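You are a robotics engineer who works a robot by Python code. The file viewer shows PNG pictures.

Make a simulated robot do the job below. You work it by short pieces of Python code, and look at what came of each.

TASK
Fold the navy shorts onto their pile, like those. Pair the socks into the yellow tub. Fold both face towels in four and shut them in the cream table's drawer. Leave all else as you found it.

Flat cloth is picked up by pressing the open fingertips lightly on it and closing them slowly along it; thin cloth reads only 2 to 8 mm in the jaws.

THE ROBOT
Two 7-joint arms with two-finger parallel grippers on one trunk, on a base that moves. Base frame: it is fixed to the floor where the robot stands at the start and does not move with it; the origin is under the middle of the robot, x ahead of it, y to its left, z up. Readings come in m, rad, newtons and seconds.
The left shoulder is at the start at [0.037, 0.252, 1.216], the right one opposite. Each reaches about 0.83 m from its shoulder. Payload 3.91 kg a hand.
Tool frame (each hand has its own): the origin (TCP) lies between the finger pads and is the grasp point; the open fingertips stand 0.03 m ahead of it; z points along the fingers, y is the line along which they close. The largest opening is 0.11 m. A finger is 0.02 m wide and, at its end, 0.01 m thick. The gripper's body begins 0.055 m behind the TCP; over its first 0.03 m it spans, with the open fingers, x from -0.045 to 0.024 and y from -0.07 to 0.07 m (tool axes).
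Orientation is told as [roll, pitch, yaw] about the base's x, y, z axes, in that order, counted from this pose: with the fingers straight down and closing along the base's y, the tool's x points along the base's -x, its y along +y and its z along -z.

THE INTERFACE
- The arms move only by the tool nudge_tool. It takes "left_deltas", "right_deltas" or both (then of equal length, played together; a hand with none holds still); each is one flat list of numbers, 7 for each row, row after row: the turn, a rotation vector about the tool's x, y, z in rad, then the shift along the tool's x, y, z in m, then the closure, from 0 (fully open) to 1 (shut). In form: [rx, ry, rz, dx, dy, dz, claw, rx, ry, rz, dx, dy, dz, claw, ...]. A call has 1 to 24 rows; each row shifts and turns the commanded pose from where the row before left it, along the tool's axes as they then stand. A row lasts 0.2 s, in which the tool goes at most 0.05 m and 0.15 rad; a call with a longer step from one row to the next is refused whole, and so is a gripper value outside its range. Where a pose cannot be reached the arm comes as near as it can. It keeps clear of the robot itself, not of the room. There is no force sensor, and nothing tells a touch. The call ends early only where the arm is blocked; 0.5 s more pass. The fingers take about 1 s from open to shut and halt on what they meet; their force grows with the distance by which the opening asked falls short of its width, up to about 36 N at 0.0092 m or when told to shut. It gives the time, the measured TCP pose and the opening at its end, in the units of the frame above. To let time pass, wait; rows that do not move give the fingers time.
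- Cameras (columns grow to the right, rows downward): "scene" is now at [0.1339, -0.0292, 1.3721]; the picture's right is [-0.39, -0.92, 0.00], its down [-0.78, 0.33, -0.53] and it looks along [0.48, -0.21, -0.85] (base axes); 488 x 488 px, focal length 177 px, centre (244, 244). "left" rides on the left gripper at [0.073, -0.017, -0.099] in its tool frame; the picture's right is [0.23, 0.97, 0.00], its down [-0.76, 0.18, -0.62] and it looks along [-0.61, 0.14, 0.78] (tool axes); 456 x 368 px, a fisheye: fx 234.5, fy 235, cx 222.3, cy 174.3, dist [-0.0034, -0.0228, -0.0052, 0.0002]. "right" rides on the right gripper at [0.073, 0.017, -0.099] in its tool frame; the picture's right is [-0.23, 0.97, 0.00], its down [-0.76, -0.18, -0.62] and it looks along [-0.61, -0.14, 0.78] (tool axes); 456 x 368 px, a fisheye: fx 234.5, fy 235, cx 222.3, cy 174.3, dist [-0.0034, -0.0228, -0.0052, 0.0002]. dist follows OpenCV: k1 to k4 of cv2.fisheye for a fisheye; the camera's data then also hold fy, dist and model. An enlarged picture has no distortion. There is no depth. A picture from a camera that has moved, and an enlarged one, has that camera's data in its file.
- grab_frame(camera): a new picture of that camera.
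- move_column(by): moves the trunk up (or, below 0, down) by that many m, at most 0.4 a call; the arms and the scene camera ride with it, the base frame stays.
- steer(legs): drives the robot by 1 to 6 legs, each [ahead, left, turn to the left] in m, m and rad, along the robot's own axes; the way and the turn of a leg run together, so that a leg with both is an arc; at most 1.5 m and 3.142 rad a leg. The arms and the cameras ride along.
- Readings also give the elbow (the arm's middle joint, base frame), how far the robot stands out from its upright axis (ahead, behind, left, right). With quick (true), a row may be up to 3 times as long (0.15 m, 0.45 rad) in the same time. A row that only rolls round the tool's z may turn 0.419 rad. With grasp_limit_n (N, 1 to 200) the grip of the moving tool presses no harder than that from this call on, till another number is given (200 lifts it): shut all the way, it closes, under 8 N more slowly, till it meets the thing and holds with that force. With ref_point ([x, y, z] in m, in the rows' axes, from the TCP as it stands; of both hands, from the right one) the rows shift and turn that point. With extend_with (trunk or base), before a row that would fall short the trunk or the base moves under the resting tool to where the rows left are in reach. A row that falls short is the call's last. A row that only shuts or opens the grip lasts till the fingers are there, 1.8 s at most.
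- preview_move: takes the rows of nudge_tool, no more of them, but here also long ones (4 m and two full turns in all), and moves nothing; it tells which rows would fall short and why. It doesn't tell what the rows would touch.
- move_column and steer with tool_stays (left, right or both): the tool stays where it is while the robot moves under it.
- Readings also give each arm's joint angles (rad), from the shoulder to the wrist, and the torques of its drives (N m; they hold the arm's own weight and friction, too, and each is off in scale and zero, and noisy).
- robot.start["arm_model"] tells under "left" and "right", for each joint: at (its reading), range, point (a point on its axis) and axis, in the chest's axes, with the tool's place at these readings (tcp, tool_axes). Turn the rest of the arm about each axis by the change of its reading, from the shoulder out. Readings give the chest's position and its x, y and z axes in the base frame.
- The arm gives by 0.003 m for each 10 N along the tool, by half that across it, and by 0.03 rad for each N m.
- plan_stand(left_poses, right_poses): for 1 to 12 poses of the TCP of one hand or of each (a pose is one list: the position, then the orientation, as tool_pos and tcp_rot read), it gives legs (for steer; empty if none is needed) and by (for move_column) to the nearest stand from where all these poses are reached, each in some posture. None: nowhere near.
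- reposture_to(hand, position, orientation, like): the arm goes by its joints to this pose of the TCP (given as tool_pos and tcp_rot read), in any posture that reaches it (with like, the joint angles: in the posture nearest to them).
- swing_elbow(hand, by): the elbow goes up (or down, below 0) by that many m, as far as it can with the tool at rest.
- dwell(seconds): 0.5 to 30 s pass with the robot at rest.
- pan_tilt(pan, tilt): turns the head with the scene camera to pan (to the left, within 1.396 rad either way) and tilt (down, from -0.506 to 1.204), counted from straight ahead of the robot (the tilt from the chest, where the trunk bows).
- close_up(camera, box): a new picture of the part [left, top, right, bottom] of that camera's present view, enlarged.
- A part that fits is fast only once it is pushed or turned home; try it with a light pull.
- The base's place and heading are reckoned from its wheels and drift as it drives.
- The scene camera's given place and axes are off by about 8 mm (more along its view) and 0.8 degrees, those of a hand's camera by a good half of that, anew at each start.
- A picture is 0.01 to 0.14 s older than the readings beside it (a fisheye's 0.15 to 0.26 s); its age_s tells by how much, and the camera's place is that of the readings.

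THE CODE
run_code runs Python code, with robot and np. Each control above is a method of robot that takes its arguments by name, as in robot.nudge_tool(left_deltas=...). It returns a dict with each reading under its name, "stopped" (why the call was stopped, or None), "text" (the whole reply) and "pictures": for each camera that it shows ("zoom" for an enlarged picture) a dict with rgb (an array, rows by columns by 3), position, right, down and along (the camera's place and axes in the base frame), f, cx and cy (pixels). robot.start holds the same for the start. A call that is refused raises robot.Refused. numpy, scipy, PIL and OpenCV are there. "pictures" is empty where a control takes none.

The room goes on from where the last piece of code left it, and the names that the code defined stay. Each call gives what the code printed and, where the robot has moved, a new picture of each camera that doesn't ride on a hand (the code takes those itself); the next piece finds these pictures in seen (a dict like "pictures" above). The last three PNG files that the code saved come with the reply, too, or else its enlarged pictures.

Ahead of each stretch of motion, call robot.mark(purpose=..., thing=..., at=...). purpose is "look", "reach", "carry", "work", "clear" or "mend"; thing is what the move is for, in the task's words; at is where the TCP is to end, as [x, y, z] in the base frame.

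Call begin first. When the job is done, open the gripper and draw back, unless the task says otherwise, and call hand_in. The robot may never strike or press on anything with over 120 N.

Request:
begin()

```text
The code runs in /workdir/runs/start0.
time: 0.0
left_tool_pos: [0.423, 0.0886, 0.9176]
left_tcp_rot: [0.006, 0.004, 0.007]
left_grip_width: 0.11
left_joint angles: [1.234, 0.414, -1.129, 1.847, 1.04, -1.852, 1.232]
left_joint torques: [15.73, -1.05, 5.54, 1.62, 0.04, -0.17, 0.05]
left_elbow: [0.298, 0.3609, 1.0389]
right_tool_pos: [0.4087, -0.3301, 0.7914]
right_tcp_rot: [0.0, 0.0, 0.003]
right_grip_width: 0.11
right_joint angles: [0.438, 0.321, -0.045, 1.792, 0.344, -1.908, 0.115]
right_joint torques: [10.39, 7.4, 3.25, 7.16, 0.04, 0.06, -0.02]
right_elbow: [0.111, -0.356, 0.9069]
trunk travel left (down, up): [-0.471, 0.044]
robot x, y, heading: [-0.0027, -0.0017, 0.001]
stands out: [0.47, 0.28, 0.43, 0.42]
chest position: [0.0173, -0.0, 1.2218]
chest axes: [[0.956, 0.0, -0.2935], [0.0, 1.0, 0.0], [0.2935, 0.0, 0.956]]
head pan, tilt: [-0.403, 1.016]
at 0 s; pictures: scene
```

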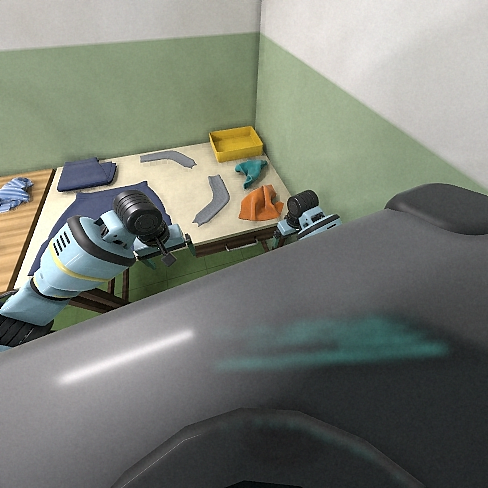

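```python
import json
print(robot.start.keys())
for k,v in robot.start.items():
    if k not in ('pictures','text'): print(k, v)
p=robot.start['pictures']['scene']
print({k:v for k,v in p.items() if k!='rgb'})
from PIL import Image
r=robot.close_up(camera='scene',box=[0,100,320,330])
print(r['text'])
print({k:v for k,v in r['pictures']['zoom'].items() if k!='rgb'}, r['pictures']['zoom']['rgb'].shape)
Image.fromarray(r['pictures']['zoom']['rgb']).save('a.png')
for c in ('left','right'):
    r=robot.grab_frame(camera=c)
    print({k:v for k,v in r['pictures'][c].items() if k!='rgb'})
    Image.fromarray(r['pictures'][c]['rgb']).save(c+'.png')
```

```text
dict_keys(['stopped', 'text', 'time', 'left_tool_pos', 'left_tcp_rot', 'left_grip_width', 'left_joint angles', 'left_joint torques', 'left_elbow', 'right_tool_pos', 'right_tcp_rot', 'right_grip_width', 'right_joint angles', 'right_joint torques', 'right_elbow', 'trunk travel left (down, up)', 'robot x, y, heading', 'stands out', 'chest position', 'chest axes', 'head pan, tilt', 'pictures', 'arm_model'])
stopped None
time 0.0
left_tool_pos [0.423, 0.0886, 0.9176]
left_tcp_rot [0.006, 0.004, 0.007]
left_grip_width 0.11
left_joint angles [1.234, 0.414, -1.129, 1.847, 1.04, -1.852, 1.232]
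left_joint torques [15.73, -1.05, 5.54, 1.62, 0.04, -0.17, 0.05]
left_elbow [0.298, 0.3609, 1.0389]
right_tool_pos [0.4087, -0.3301, 0.7914]
right_tcp_rot [0.0, 0.0, 0.003]
right_grip_width 0.11
right_joint angles [0.438, 0.321, -0.045, 1.792, 0.344, -1.908, 0.115]
right_joint torques [10.39, 7.4, 3.25, 7.16, 0.04, 0.06, -0.02]
right_elbow [0.111, -0.356, 0.9069]
trunk travel left (down, up) [-0.471, 0.044]
robot x, y, heading [-0.0027, -0.0017, 0.001]
stands out [0.47, 0.28, 0.43, 0.42]
chest position [0.0173, -0.0, 1.2218]
chest axes [[0.956, 0.0, -0.2935], [0.0, 1.0, 0.0], [0.2935, 0.0, 0.956]]
head pan, tilt [-0.403, 1.016]
arm_model {'left': {'at': [1.23342, 0.41452, -1.1294, 1.84673, 1.04091, -1.8511, 1.2329], 'range': [[-1.15192, 2.96706], [-0.40143, 2.56563], [-2.56563, 2.56563], [0.03491, 2.51327], [-2.86234, 2.86234], [-2.00713, 2.00713], [-3.00197, 3.00197]], 'point': [[0.02, 0.182, 0.0], [0.02, 0.252, 0.0], [0.1062, 0.2922, -0.0303], [0.322, 0.3612, -0.0924], [0.3736, 0.277, -0.064], [0.422, 0.0877, 0.01], [0.4379, 0.088, -0.0426]], 'axis': [[0.0, -1.0, 0.0], [0.3311, 0.0, 0.9436], [-0.8637, -0.4027, 0.3031], [-0.137, -0.391, -0.9101], [-0.2313, 0.906, -0.3544], [-0.9004, -0.3374, -0.2748], [-0.2902, -0.0051, 0.957]], 'slides': [False, False, False, False, False, False, False], 'tcp': [0.4771, 0.0887, -0.1718], 'tool_axes': [[-0.957, -0.0062, -0.2902], [-0.0074, 1.0, 0.0031], [0.2902, 0.0051, -0.957]]}, 'right': {'at': [0.4386, 0.32044, -0.04555, 1.79263, 0.34418, -1.90677, 0.11589], 'range': [[-1.15192, 2.96706], [-0.40143, 2.56563], [-2.56563, 2.56563], [0.03491, 2.51327], [-2.86234, 2.86234], [-2.00713, 2.00713], [-3.00197, 3.00197]], 'point': [[0.02, -0.182, 0.0], [0.02, -0.252, 0.0], [0.0602, -0.2834, -0.0858], [0.1814, -0.3555, -0.2736], [0.2778, -0.3535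, -0.238], [0.4449, -0.3302, -0.1148], [0.461, -0.3302, -0.1673]], 'axis': [[0.0, -1.0, 0.0], [-0.9054, 0.0, -0.4246], [0.403, -0.315, -0.8593], [-0.0924, -0.9481, 0.3042], [0.7995, 0.1114, 0.5902], [0.1132, -0.993, 0.0341], [0.2932, 0.0006, -0.9561]], 'slides': [False, False, False, False, False, False, False], 'tcp': [0.5006, -0.3301, -0.2964], 'tool_axes': [[-0.9561, -0.0027, -0.2932], [-0.0027, 1.0, -0.0002], [0.2932, 0.0006, -0.9561]]}}
{'position': array([ 0.1339, -0.0292,  1.3721]), 'right': array([-0.3926, -0.9197,  0.    ]), 'down': array([-0.7821,  0.3338, -0.5262]), 'along': array([ 0.484 , -0.2066, -0.8503]), 'f': 177.2, 'cx': 244.0, 'cy': 244.0, 'age_s': 0.039}
1.52 times; it has an f, cx and cy of its own
{'position': array([ 0.1339, -0.0292,  1.3721]), 'right': array([-0.3926, -0.9197,  0.    ]), 'down': array([-0.7821,  0.3338, -0.5262]), 'along': array([ 0.484 , -0.2066, -0.8503]), 'f': 270.2, 'cx': 372.1, 'cy': 288.2, 'age_s': 0.039} (488, 488, 3)
{'position': array([0.3509, 0.0698, 1.0157]), 'right': array([-0.2341,  0.9722,  0.0056]), 'down': array([0.7625, 0.1801, 0.6214]), 'along': array([ 0.6031,  0.1498, -0.7835]), 'f': 234.5, 'cx': 222.3, 'cy': 174.3, 'fy': 235.0, 'dist': array([-0.0034, -0.0228, -0.0052,  0.0002]), 'model': 'fisheye', 'age_s': 0.183}
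{'position': array([ 0.3353, -0.3128,  0.8905]), 'right': array([2.238e-01, 9.746e-01, 5.000e-04]), 'down': array([ 0.7625, -0.1754,  0.6228]), 'along': array([ 0.607 , -0.139 , -0.7824]), 'f': 234.5, 'cx': 222.3, 'cy': 174.3, 'fy': 235.0, 'dist': array([-0.0034, -0.0228, -0.0052,  0.0002]), 'model': 'fisheye', 'age_s': 0.228}
at 0 s; pictures: a.png, left.png, right.png
```

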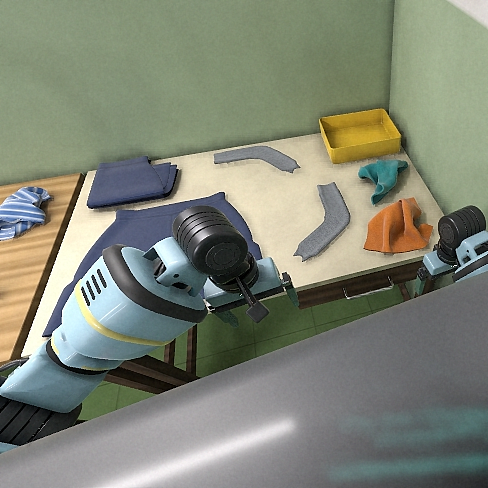

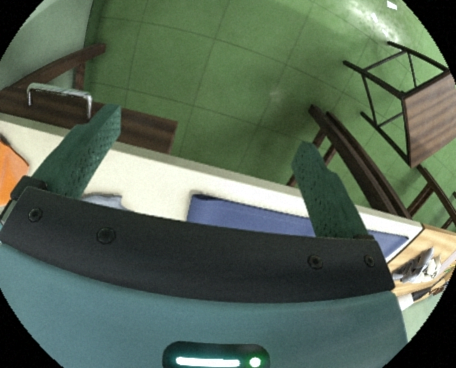

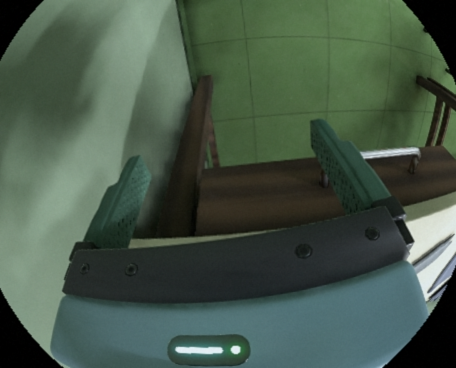

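```python
def zoom(box,name,cam='scene',up=2):
    r=robot.close_up(camera=cam,box=box)
    z=r['pictures']['zoom']
    im=Image.fromarray(z['rgb'])
    if up!=1: im=im.resize((im.width*up,im.height*up),Image.LANCZOS)
    im.save(name)
    return z
z1=zoom([170,110,310,250],'a.png')
z2=zoom([30,130,170,270],'b.png')
z3=zoom([0,130,100,330],'c.png')
```

```text
at 0 s; pictures: a.png, b.png, c.png
```

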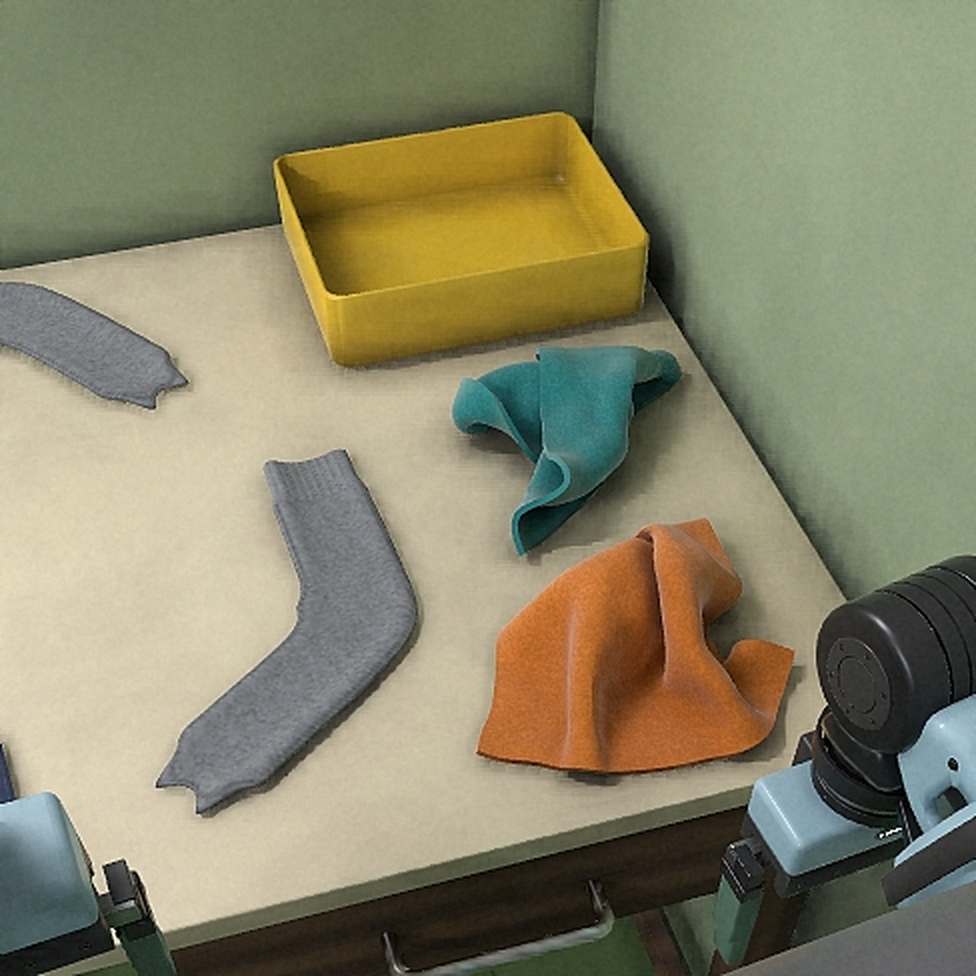

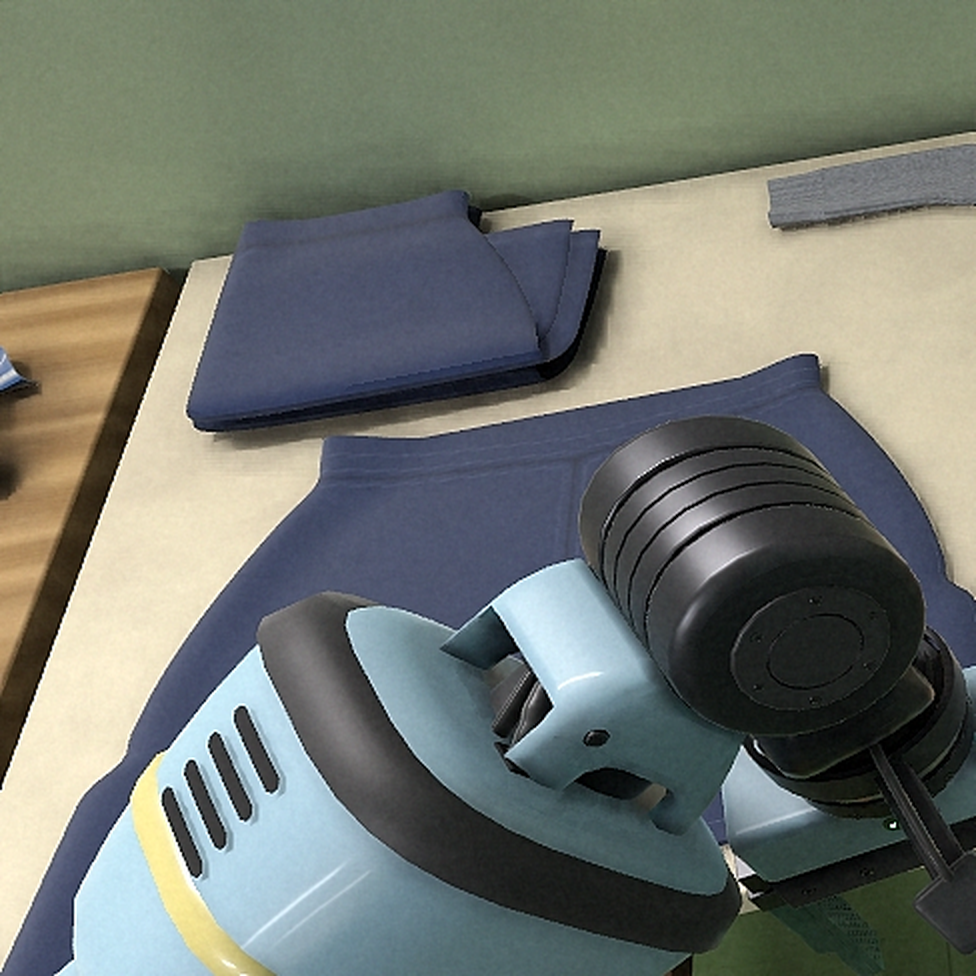

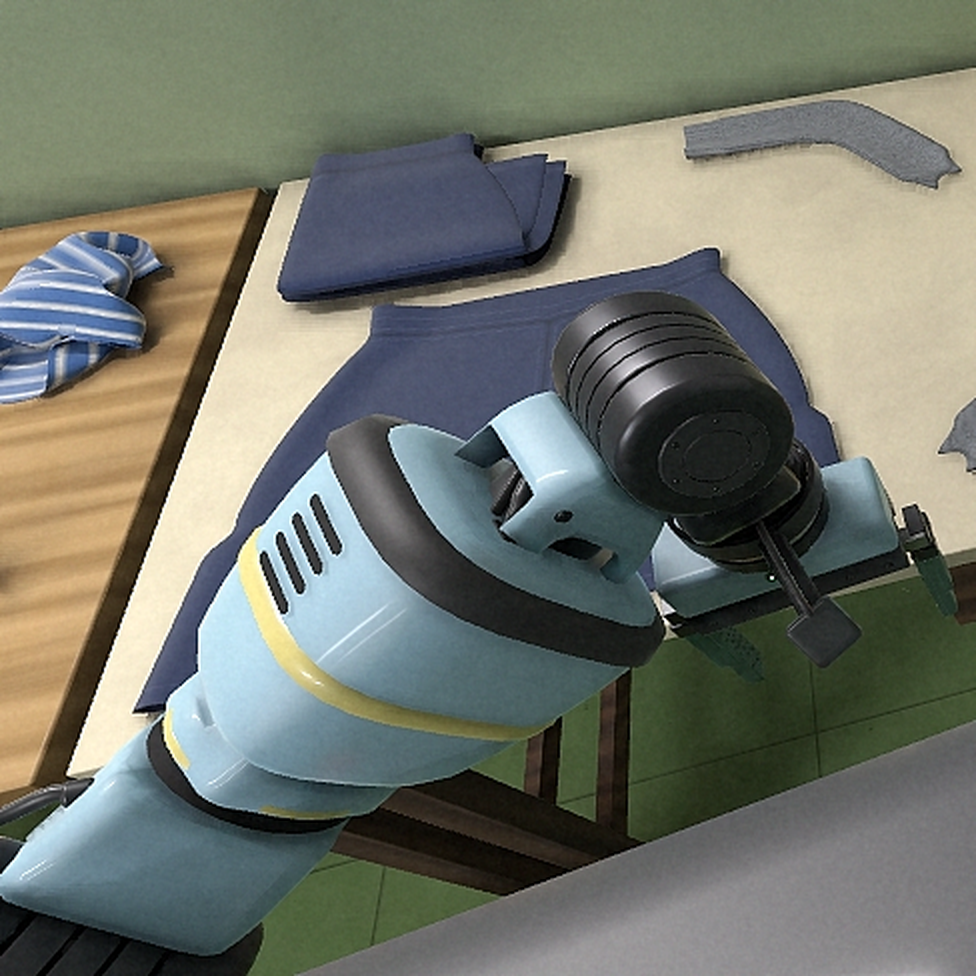

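```python
import cv2, pickle
from scipy.spatial.transform import Rotation as Rot
S0=robot.start['pictures']['scene']
L0=robot.grab_frame(camera='left')['pictures']['left']
R0=robot.grab_frame(camera='right')['pictures']['right']
Z0=[z1,z2,z3]
def ray(p,u,v):
    if p.get('model')=='fisheye':
        K=np.array([[p['f'],0,p['cx']],[0,p['fy'],p['cy']],[0,0,1]],float)
        x,y=cv2.fisheye.undistortPoints(np.array([[[u,v]]],float),K,np.array(p['dist'],float))[0,0]
    else:
        x=(u-p['cx'])/p['f']; y=(v-p['cy'])/p['f']
    d=x*np.array(p['right'])+y*np.array(p['down'])+np.array(p['along'])
    return np.array(p['position']),d/np.linalg.norm(d)
def onz(p,u,v,z):
    o,d=ray(p,u,v); return o+d*(z-o[2])/d[2]
def proj(p,P):
    P=np.asarray(P,float); D=P-np.array(p['position'])
    x=D@np.array(p['right']); y=D@np.array(p['down']); z=D@np.array(p['along'])
    if p.get('model')=='fisheye':
        r=np.hypot(x,y); th=np.arctan2(r,z); k=p['dist']
        td=th*(1+k[0]*th**2+k[1]*th**4+k[2]*th**6+k[3]*th**8)
        s=td/np.maximum(r,1e-9)
        u=p['f']*x*s+p['cx']; v=p['fy']*y*s+p['cy']
        bad=th>1.35
    else:
        u=p['f']*x/z+p['cx']; v=p['f']*y/z+p['cy']; bad=z<=0
    return np.stack([np.where(bad,-1e4,u),np.where(bad,-1e4,v)],-1)
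def tri(obs):
    A=np.zeros((3,3)); b=np.zeros(3)
    rs=[ray(p,u,v) for p,u,v in obs]
    for o,d in rs:
        M=np.eye(3)-np.outer(d,d); A+=M; b+=M@o
    X=np.linalg.solve(A,b)
    return X,[float(np.linalg.norm(np.cross(X-o,d))) for o,d in rs]
robot.mark(purpose='look',thing='the tables and the laundry',at=[0.423,0.089,0.918])
r=robot.pan_tilt(pan=0.45,tilt=0.62)
print(r['text'])
print(r['pictures'].keys())
```

```text
time: 1.6
left_tool_pos: [0.423, 0.0886, 0.9176]
left_tcp_rot: [0.006, 0.004, 0.007]
left_grip_width: 0.11
left_joint angles: [1.234, 0.414, -1.129, 1.847, 1.04, -1.852, 1.232]
left_joint torques: [16.02, -0.91, 5.49, 1.71, 0.03, -0.16, 0.11]
left_elbow: [0.298, 0.3609, 1.0389]
right_tool_pos: [0.4087, -0.3301, 0.7914]
right_tcp_rot: [0.0, 0.0, 0.003]
right_grip_width: 0.11
right_joint angles: [0.438, 0.321, -0.045, 1.792, 0.344, -1.908, 0.115]
right_joint torques: [10.33, 7.51, 3.23, 7.25, 0.03, 0.02, -0.02]
right_elbow: [0.111, -0.356, 0.9069]
trunk travel left (down, up): [-0.471, 0.044]
robot x, y, heading: [-0.0027, -0.0017, 0.001]
stands out: [0.47, 0.28, 0.43, 0.42]
chest position: [0.0173, -0.0, 1.2218]
chest axes: [[0.956, 0.0, -0.2935], [0.0, 1.0, 0.0], [0.2935, 0.0, 0.956]]
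head pan, tilt: [0.452, 0.621]
dict_keys([])
at 2 s; pictures: scene
```

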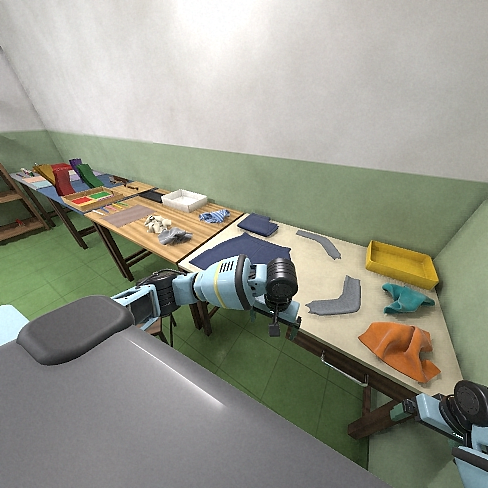

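```python
S1=seen['scene']
print({k:v for k,v in S1.items() if k!='rgb'})
za=zoom([120,170,250,300],'a.png')
zb=zoom([0,130,140,270],'b.png')
zc=zoom([280,220,480,420],'c.png')
```

```text
{'position': array([0.1527, 0.0422, 1.406 ]), 'right': array([ 0.436 , -0.8999,  0.    ]), 'down': array([-0.5239, -0.2538, -0.8131]), 'along': array([ 0.7317,  0.3545, -0.5821]), 'f': 177.2, 'cx': 244.0, 'cy': 244.0, 'age_s': 0.036}
at 2 s; pictures: a.png, b.png, c.png
```

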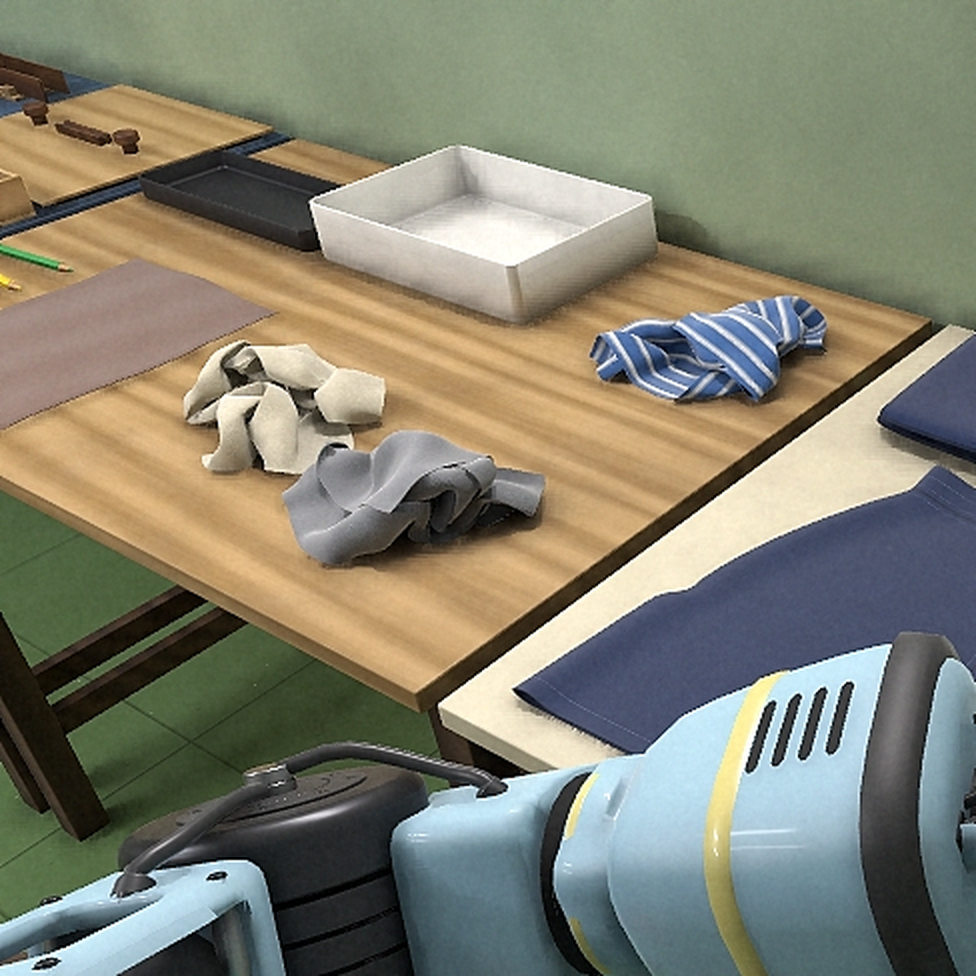

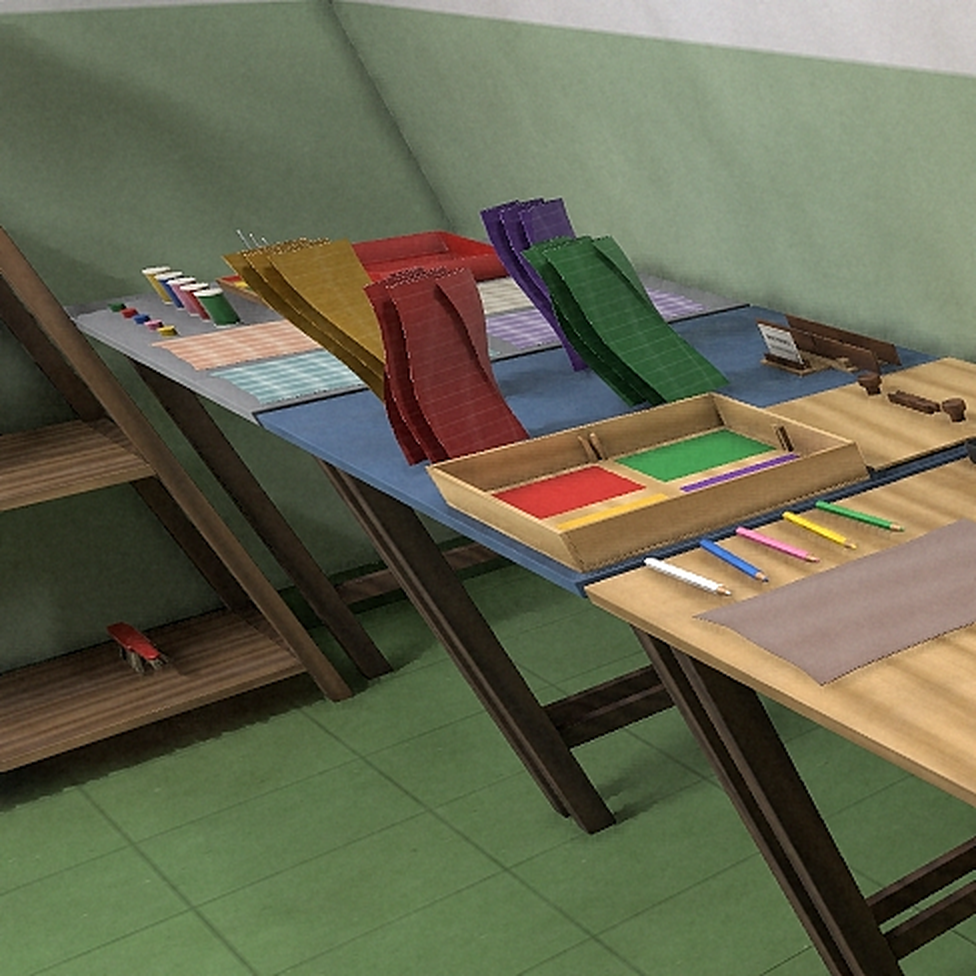

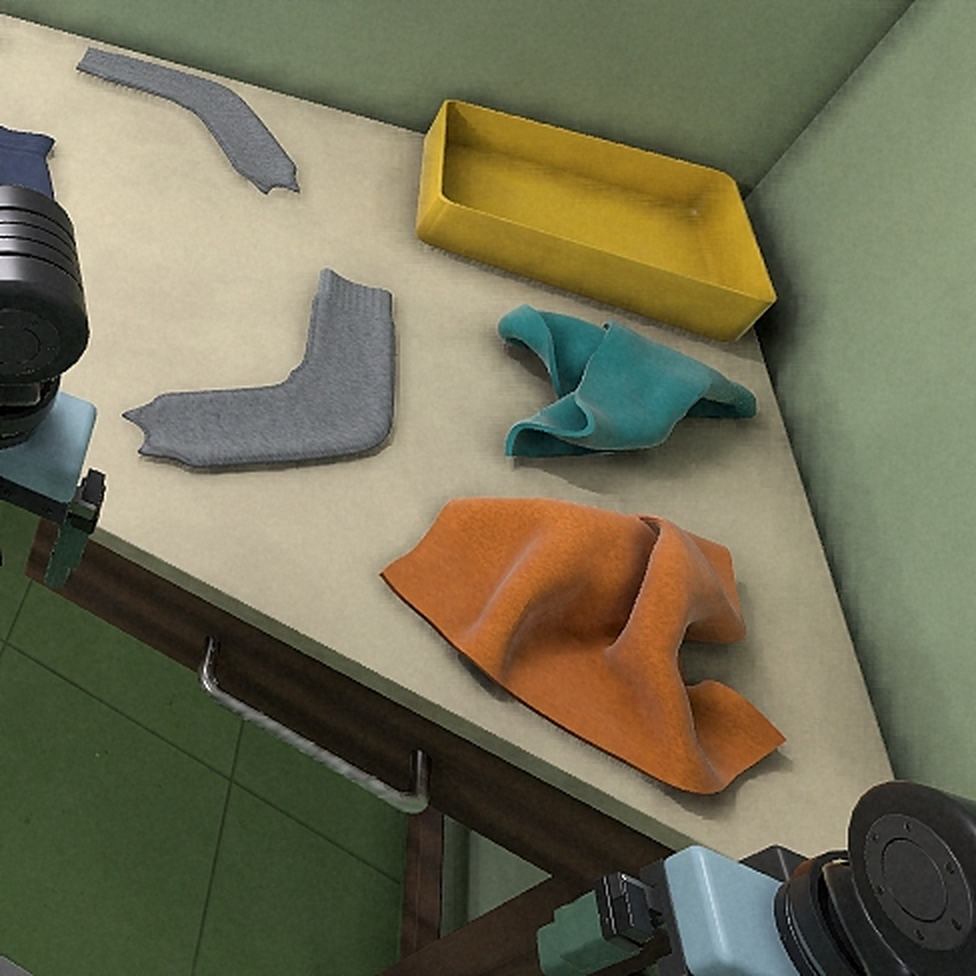

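```python
zd=zoom([135,205,205,275],'a.png')
ze=zoom([225,195,295,265],'b.png')
# pixels given in doubled images
def o(z,u,v): return (z,(u+0.5)/2-0.5,(v+0.5)/2-0.5)
pts={'orange corner L':[o(z1,477,753),o(zc,380,574)],'sock toe a':[o(z1,156,786),o(zc,122,414)],'sock toe b':[o(z1,197,813),o(zc,138,455)],
'sock2 toe':[o(z1,188,385),o(zc,299,191)],'orange R':[o(z1,795,651),o(zc,786,741)],'cuff':[o(z1,345,450),o(zc,391,292)]}
for k,v in pts.items(): print(k,tri(v))
print('table left corner', tri([o(z3,67,776),o(za,440,708)]))
print('shorts corner', tri([o(z3,134,712),o(za,513,690)]))
print('shorts corner vs left cam', tri([o(z3,134,712),o(za,513,690),(L0,409,237)]))
print('table corner vs left cam', tri([o(z3,67,776),o(za,440,708),(L0,424,226)]))
print('handle', tri([o(z1,392,965),o(zc,205,680),(L0,89,95),(R0,417,151)]))
print('handle R', tri([o(z1,608,925),o(zc,420,805),(L0,30,87)]))
```

```text
orange corner L (array([ 0.79887434, -0.27336361,  0.52459704]), [0.005440708265057945, 0.005440708265058099])
sock toe a (array([ 0.88795359, -0.00349876,  0.51006141]), [0.004170247304384211, 0.004170247304384114])
sock toe b (array([ 0.81149521, -0.0280356 ,  0.54862965]), [0.005290760510229205, 0.005290760510228835])
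sock2 toe (array([ 1.40174001, -0.17651834,  0.53302192]), [0.004893237200915278, 0.004893237200915212])
orange R (array([ 0.76302502, -0.56324935,  0.56512269]), [0.007985068612936706, 0.007985068612936514])
cuff (array([ 1.22562318, -0.29722149,  0.53430209]), [0.006328273276278177, 0.006328273276278246])
table left corner (array([0.85559996, 0.94579415, 0.47896444]), [0.0011952537847358428, 0.0011952537847357118])
shorts corner (array([0.91975947, 0.90614907, 0.46851613]), [0.0018150105412228343, 0.0018150105412227707])
shorts corner vs left cam (array([0.621556  , 0.57468818, 0.80533044]), [0.01702748308102994, 0.01903156498406167, 0.02281748947980294])
table corner vs left cam (array([0.58314513, 0.60245753, 0.80746043]), [0.01608842725670917, 0.020571295586223108, 0.02484669823303688])
handle (array([ 0.50442317, -0.09996583,  0.71019075]), [0.016903841077614695, 0.018222978340663845, 0.018049751774905698, 0.008675686975472987])
handle R (array([ 0.48808023, -0.23088631,  0.71643179]), [0.012690195746363982, 0.015065129489127502, 0.011570736858433912])
at 2 s; pictures: a.png, b.png
```

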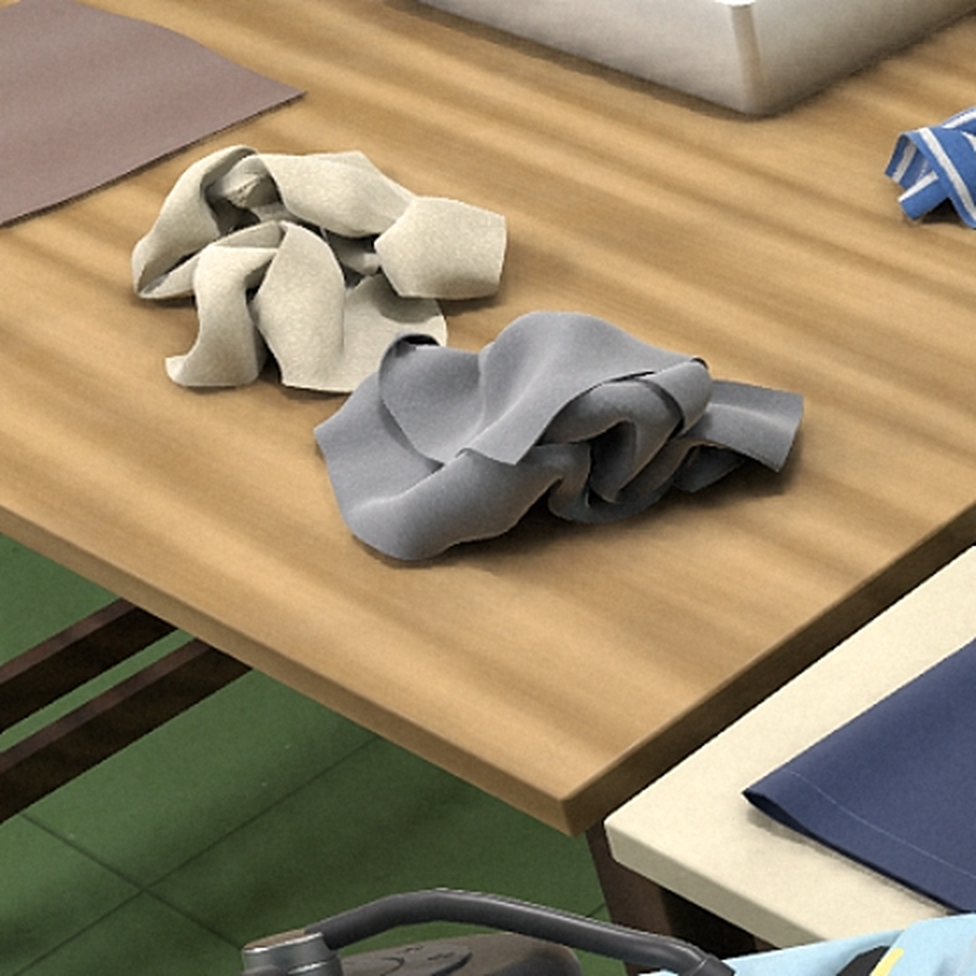

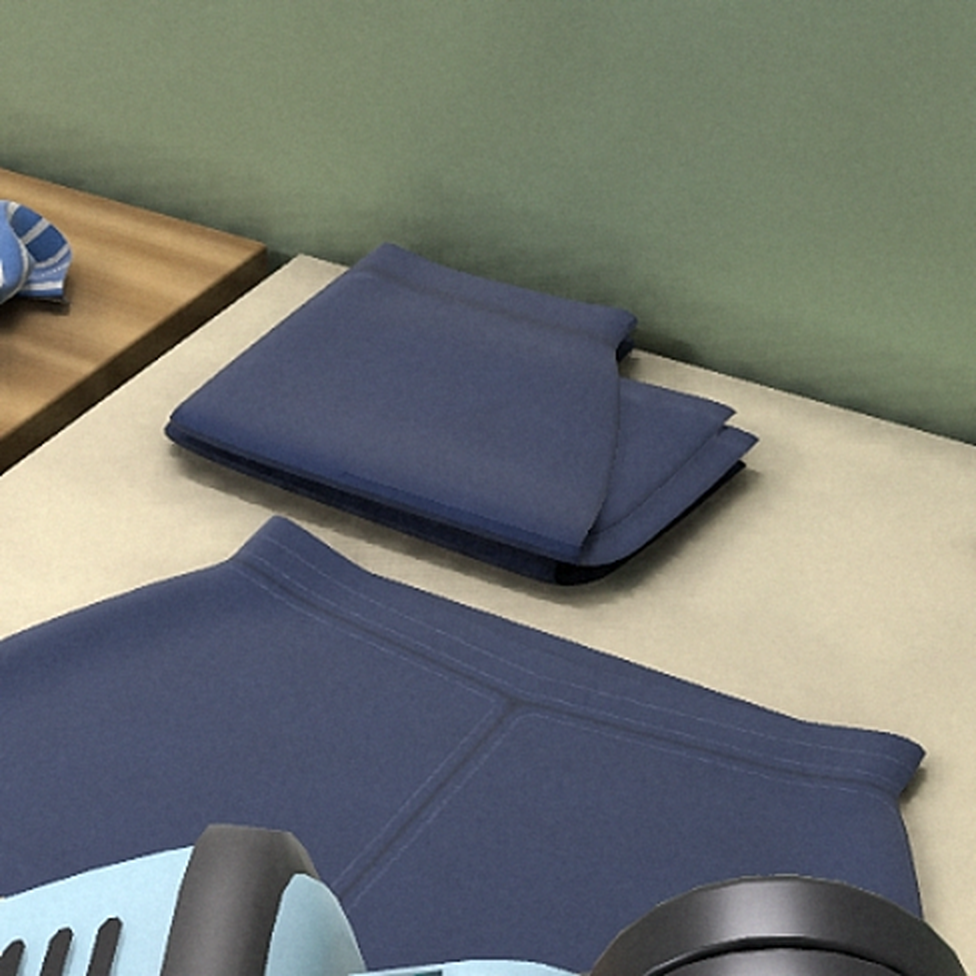

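```python
lz1=zoom([0,40,200,240],'a.png',cam='left')
lz2=zoom([300,150,456,306],'b.png',cam='left')
rz1=zoom([280,100,456,310],'c.png',cam='right')
for z in (lz1,lz2,rz1): print({k:v for k,v in z.items() if k!='rgb'},z['rgb'].shape)
```

```text
{'position': array([0.3509, 0.0698, 1.0157]), 'right': array([-0.2342,  0.9722,  0.0056]), 'down': array([0.7625, 0.1802, 0.6214]), 'along': array([ 0.6031,  0.1498, -0.7835]), 'f': 174.8, 'cx': 374.7, 'cy': 374.7, 'age_s': 0.18} (456, 456, 3)
{'position': array([0.3509, 0.0698, 1.0157]), 'right': array([-0.2342,  0.9722,  0.0056]), 'down': array([0.7625, 0.1802, 0.6214]), 'along': array([ 0.6031,  0.1498, -0.7835]), 'f': 196.5, 'cx': 34.3, 'cy': 34.3, 'age_s': 0.18} (456, 456, 3)
{'position': array([ 0.3353, -0.3128,  0.8905]), 'right': array([2.238e-01, 9.746e-01, 5.000e-04]), 'down': array([ 0.7625, -0.1755,  0.6228]), 'along': array([ 0.607 , -0.139 , -0.7824]), 'f': 166.9, 'cx': 97.9, 'cy': 97.9, 'age_s': 0.225} (456, 456, 3)
at 2 s; pictures: a.png, b.png, c.png
```

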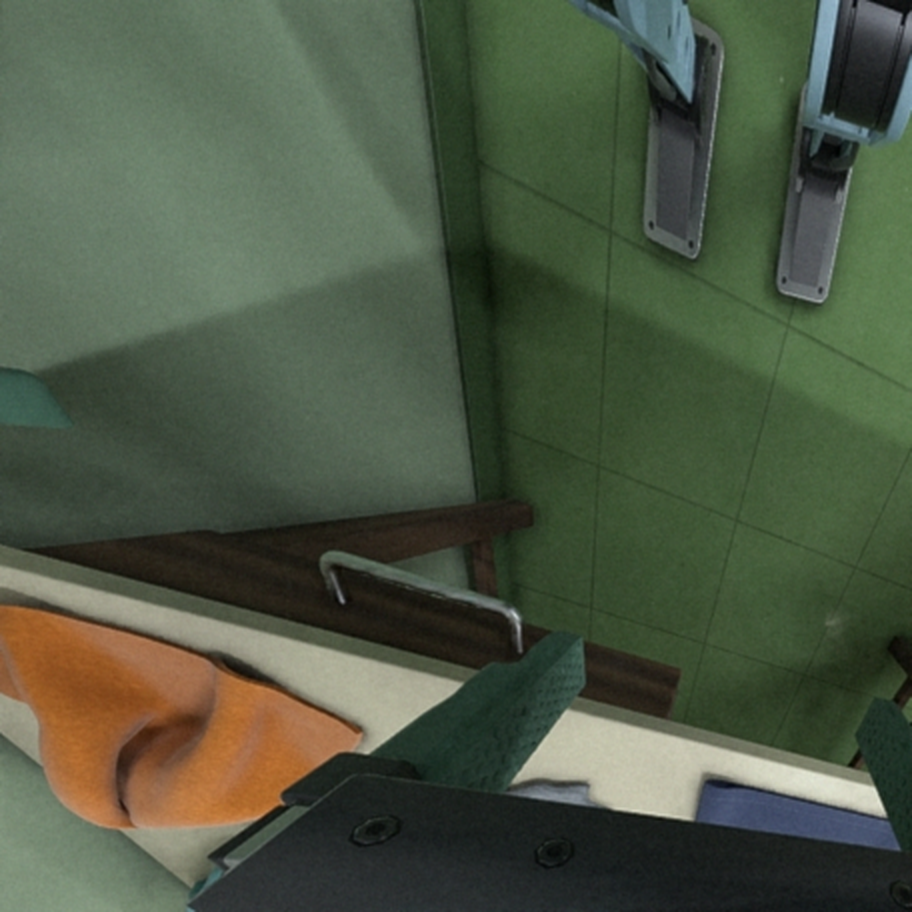

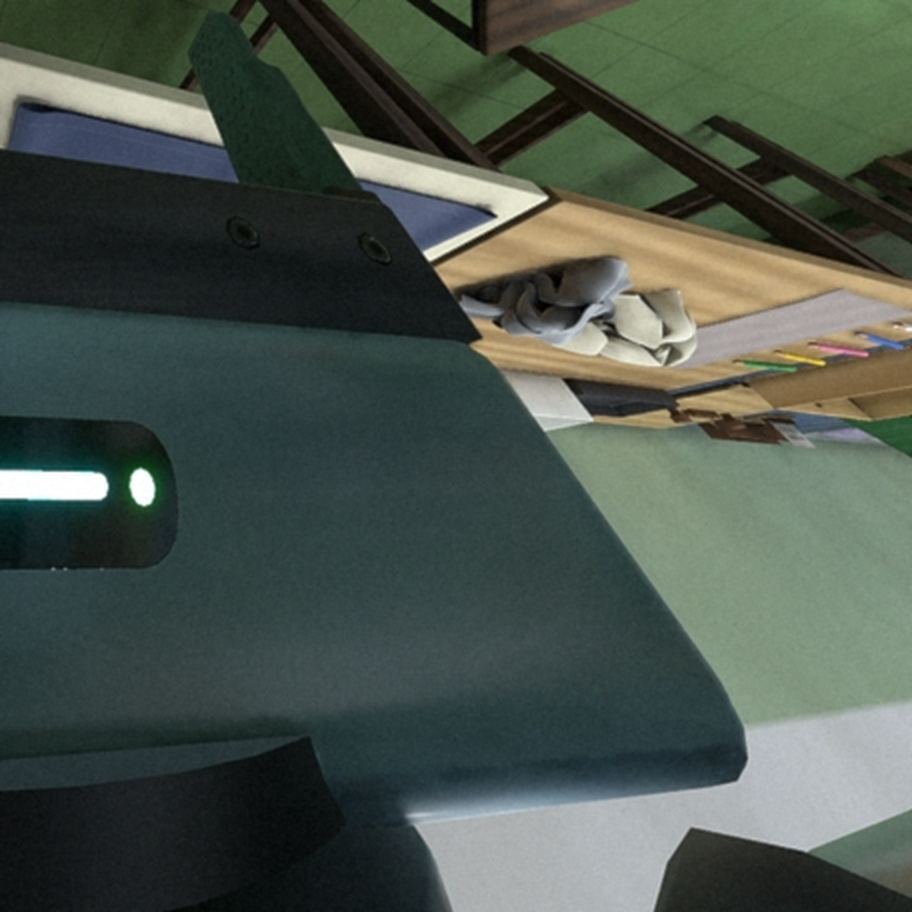

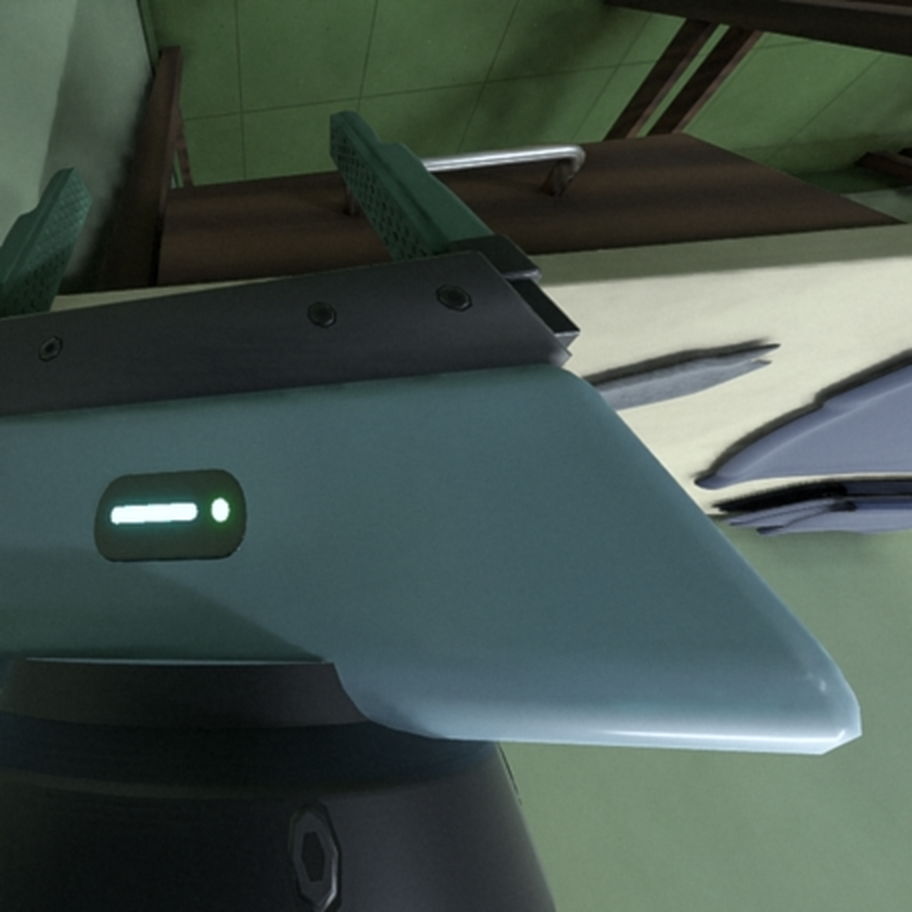

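```python
from scipy.optimize import least_squares
CAL={'scene':np.zeros(6),'left':np.zeros(6),'right':np.zeros(6)}
def corr(p,cam,c=None):
    c=CAL[cam] if c is None else c
    R=np.stack([p['right'],p['down'],p['along']],1)
    U,_,Vt=np.linalg.svd(R); R=U@Vt
    R2=R@Rot.from_rotvec(c[:3]).as_matrix()
    q=dict(p); q['position']=np.array(p['position'])+R@c[3:]; q['right'],q['down'],q['along']=R2.T
    return q
def O(cam,z,u,v,up=2,s=1.0): return (cam,z,(u+0.5)/up-0.5,(v+0.5)/up-0.5,s)
Sc=lambda z,u,v:O('scene',z,u,v); Lc=lambda z,u,v:O('left',z,u,v); Rc=lambda z,u,v:O('right',z,u,v)
PTS={
'orangeL':[Sc(z1,477,753),Sc(zc,380,574),Lc(lz1,362,733)],
'toe a':[Sc(z1,156,786),Sc(zc,122,414),Rc(rz1,773,361)],
'toe b':[Sc(z1,197,813),Sc(zc,138,455),Rc(rz1,779,346)],
's2toe':[Sc(z1,188,385),Sc(zc,299,191)],
'orangeR':[Sc(z1,795,651),Sc(zc,786,741)],
'cuff':[Sc(z1,345,450),Sc(zc,391,292)],
'tblFL':[Sc(z3,67,776),Sc(za,440,708),Sc(zd,607,820),Lc(lz2,549,198)],
'shortsFL':[Sc(z3,134,712),Sc(za,513,690),Sc(zd,744,792),Lc(lz2,496,215)],
'tblBL':[Sc(z2,190,262),Sc(ze,300,254)],
'woodBR':[Sc(z2,165,268),Sc(ze,266,243)],
'waistR':[Sc(z2,817,356),Sc(ze,925,750),Rc(rz1,695,484)],
'hbaseL':[Sc(z1,388,935),Sc(zc,212,640),Lc(lz1,520,652),Rc(rz1,556,190)],
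'hbaseR':[Sc(z1,594,885),Sc(zc,421,755),Lc(lz1,343,602),Rc(rz1,352,210)],
'drawerBL':[Sc(zc,28,576),Lc(lz1,680,668),Rc(rz1,685,133)],
'pile1':[Sc(z2,573,220),Sc(ze,737,413)],
'pile2':[Sc(z2,600,230),Sc(ze,759,438)],
}
def BA(PTS,plane={},known={},verbose=True):
    names=list(PTS)
    X0=[]
    for n in names:
        X,_=tri([(corr(z,c),u,v) for c,z,u,v,s in PTS[n]])
        if len({tuple(np.round(z['position'],1)) for c,z,u,v,s in PTS[n]})<3 and n in plane:
            c,z,u,v,s=PTS[n][0]; X=onz(corr(z,c),u,v,0.77)
        X0.append(X)
    x0=np.concatenate([CAL['scene'],CAL['left'],CAL['right'],[0.77],np.ravel(X0)])
    def res(x,det=False):
        cal={'scene':x[:6],'left':x[6:12],'right':x[12:18]}; h=x[18]; X=x[19:].reshape(-1,3); out=[]; D={}
        for i,n in enumerate(names):
            for c,z,u,v,s in PTS[n]:
                q=corr(z,c,cal[c]); oo,d=ray(q,u,v); e=X[i]-oo; e=e/np.linalg.norm(e)
                rr=np.cross(d,e)/(0.0015*s*(1 if c=='scene' else 2.5)); out+=list(rr); D.setdefault(n,[]).append(round(float(np.linalg.norm(rr)),1))
            if n in plane: out.append((X[i][2]-h-plane[n][0])/plane[n][1])
            if n in known: out+=list((X[i]-known[n][0])/known[n][1])
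        out+=list(cal['scene']/np.array([.009]*3+[.005,.005,.008]))
        for c in('left','right'): out+=list(cal[c]/np.array([.005]*3+[.004]*3))
        return D if det else np.array(out)
    s=least_squares(res,x0,loss='soft_l1',f_scale=2,x_scale='jac')
    x=s.x; cov=np.linalg.pinv(s.jac.T@s.jac); sd=np.sqrt(np.diag(cov))
    D=res(x,True)
    if verbose:
        print('scene',x[:6].round(4),sd[:6].round(4)); print('left',x[6:12].round(4)); print('right',x[12:18].round(4)); print('h',x[18].round(4),sd[18].round(4))
        for i,n in enumerate(names): print(n,x[19+3*i:22+3*i].round(4),D[n])
    return x,{n:x[19+3*i:22+3*i] for i,n in enumerate(names)}
PLANE={'tblFL':(0,.001),'tblBL':(0,.001),'orangeL':(.004,.003),'toe a':(.005,.003),'toe b':(.005,.003),'s2toe':(.005,.003),'cuff':(.005,.003),'shortsFL':(.007,.004),'waistR':(.008,.004)}
x,P=BA(PTS,PLANE)
```

```text
scene [-0.0146 -0.0046 -0.0111 -0.0043  0.0044 -0.0196] [0.003  0.0028 0.0027 0.0021 0.003  0.0025]
left [-0.0029 -0.0007  0.0054  0.0019  0.004   0.0032]
right [ 0.0001  0.0006 -0.0007 -0.0015 -0.0004 -0.0025]
h 0.7858 0.0041
orangeL [ 0.5817 -0.1844  0.7904] [0.2, 0.1, 0.3]
toe a [0.6331 0.0053 0.7893] [0.4, 0.4, 0.6]
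toe b [ 0.6022 -0.0132  0.7902] [0.7, 1.5, 0.9]
s2toe [ 1.0034 -0.1119  0.7906] [0.8, 0.8]
orangeR [ 0.5682 -0.3955  0.8081] [0.4, 0.4]
cuff [ 0.8845 -0.1987  0.7906] [0.5, 0.5]
tblFL [0.5889 0.6376 0.7859] [0.7, 1.0, 0.7, 0.3]
shortsFL [0.6195 0.5972 0.7929] [0.4, 0.3, 0.2, 0.3]
tblBL [1.2693 0.5774 0.7858] [0.5, 0.5]
woodBR [1.3249 0.6252 0.7567] [0.1, 0.1]
waistR [0.9665 0.1477 0.7951] [0.1, 0.3, 0.4]
hbaseL [ 0.529  -0.0995  0.7068] [0.5, 0.6, 0.6, 0.7]
hbaseR [ 0.516  -0.2378  0.7057] [1.0, 0.4, 0.7, 0.2]
drawerBL [0.5423 0.0393 0.6515] [0.2, 0.9, 0.8]
pile1 [1.1507 0.2887 0.8209] [0.1, 0.1]
pile2 [1.1566 0.2781 0.8066] [0.1, 0.1]
at 2 s; pictures: none, as the robot has not moved
```

```python
CAL['scene']=x[:6].copy();CAL['left']=x[6:12].copy();CAL['right']=x[12:18].copy(); H=float(x[18])
from PIL import ImageDraw
def ortho(pics,xr,yr,z,name=None,ppm=None,cam='scene',grid=0.05,marks=[],gain=1.0):
    if ppm is None: ppm=int(1100/max(xr[1]-xr[0],yr[1]-yr[0]))
    W=int((yr[1]-yr[0])*ppm); Hh=int((xr[1]-xr[0])*ppm)
    Y,X=np.meshgrid(yr[1]-(np.arange(W)+.5)/ppm,xr[1]-(np.arange(Hh)+.5)/ppm)
    P=np.stack([X,Y,np.full_like(X,z)],-1); out=np.zeros((Hh,W,3),np.uint8)
    for p in pics:
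        q=corr(p,cam); uv=proj(q,P).astype(np.float32); h,w=p['rgb'].shape[:2]
        m=(uv[...,0]>=1)&(uv[...,0]<=w-2)&(uv[...,1]>=1)&(uv[...,1]<=h-2)
        im=cv2.remap(np.ascontiguousarray(p['rgb']),uv[...,0],uv[...,1],cv2.INTER_CUBIC)
        out[m]=im[m]
    raw=out.copy()
    if gain!=1: out=(255*(out/255.)**(1/gain)).astype(np.uint8)
    im=Image.fromarray(out); d=ImageDraw.Draw(im,'RGBA')
    if grid:
        for gx in np.arange(np.ceil(xr[0]/grid)*grid,xr[1],grid):
            v=(xr[1]-gx)*ppm; d.line([0,v,W,v],fill=(255,255,255,60)); d.text((2,v-11),'%.2f'%gx,fill=(255,0,0,255))
        for gy in np.arange(np.ceil(yr[0]/grid)*grid,yr[1],grid):
            u=(yr[1]-gy)*ppm; d.line([u,0,u,Hh],fill=(255,255,255,60)); d.text((u+2,2),'%.2f'%gy,fill=(255,0,0,255))
    for m in marks:
        u=(yr[1]-m[1])*ppm; v=(xr[1]-m[0])*ppm; d.ellipse([u-3,v-3,u+3,v+3],outline=(255,0,255,255))
    if name: im.save(name)
    global LASTO; LASTO=(xr,yr,ppm)
    return raw
def opx(u,v,o=None):
    xr,yr,ppm=o or LASTO; return np.array([xr[1]-v/ppm,yr[1]-u/ppm])
ortho([S0,z3,z2,z1],(0.45,1.35),(-0.65,0.75),H+0.004,'a.png',ppm=900)
ortho([S1,za,zc,ze],(0.45,1.35),(-0.65,0.75),H+0.004,'b.png',ppm=900);
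```

```text
at 2 s; pictures: a.png, b.png
```

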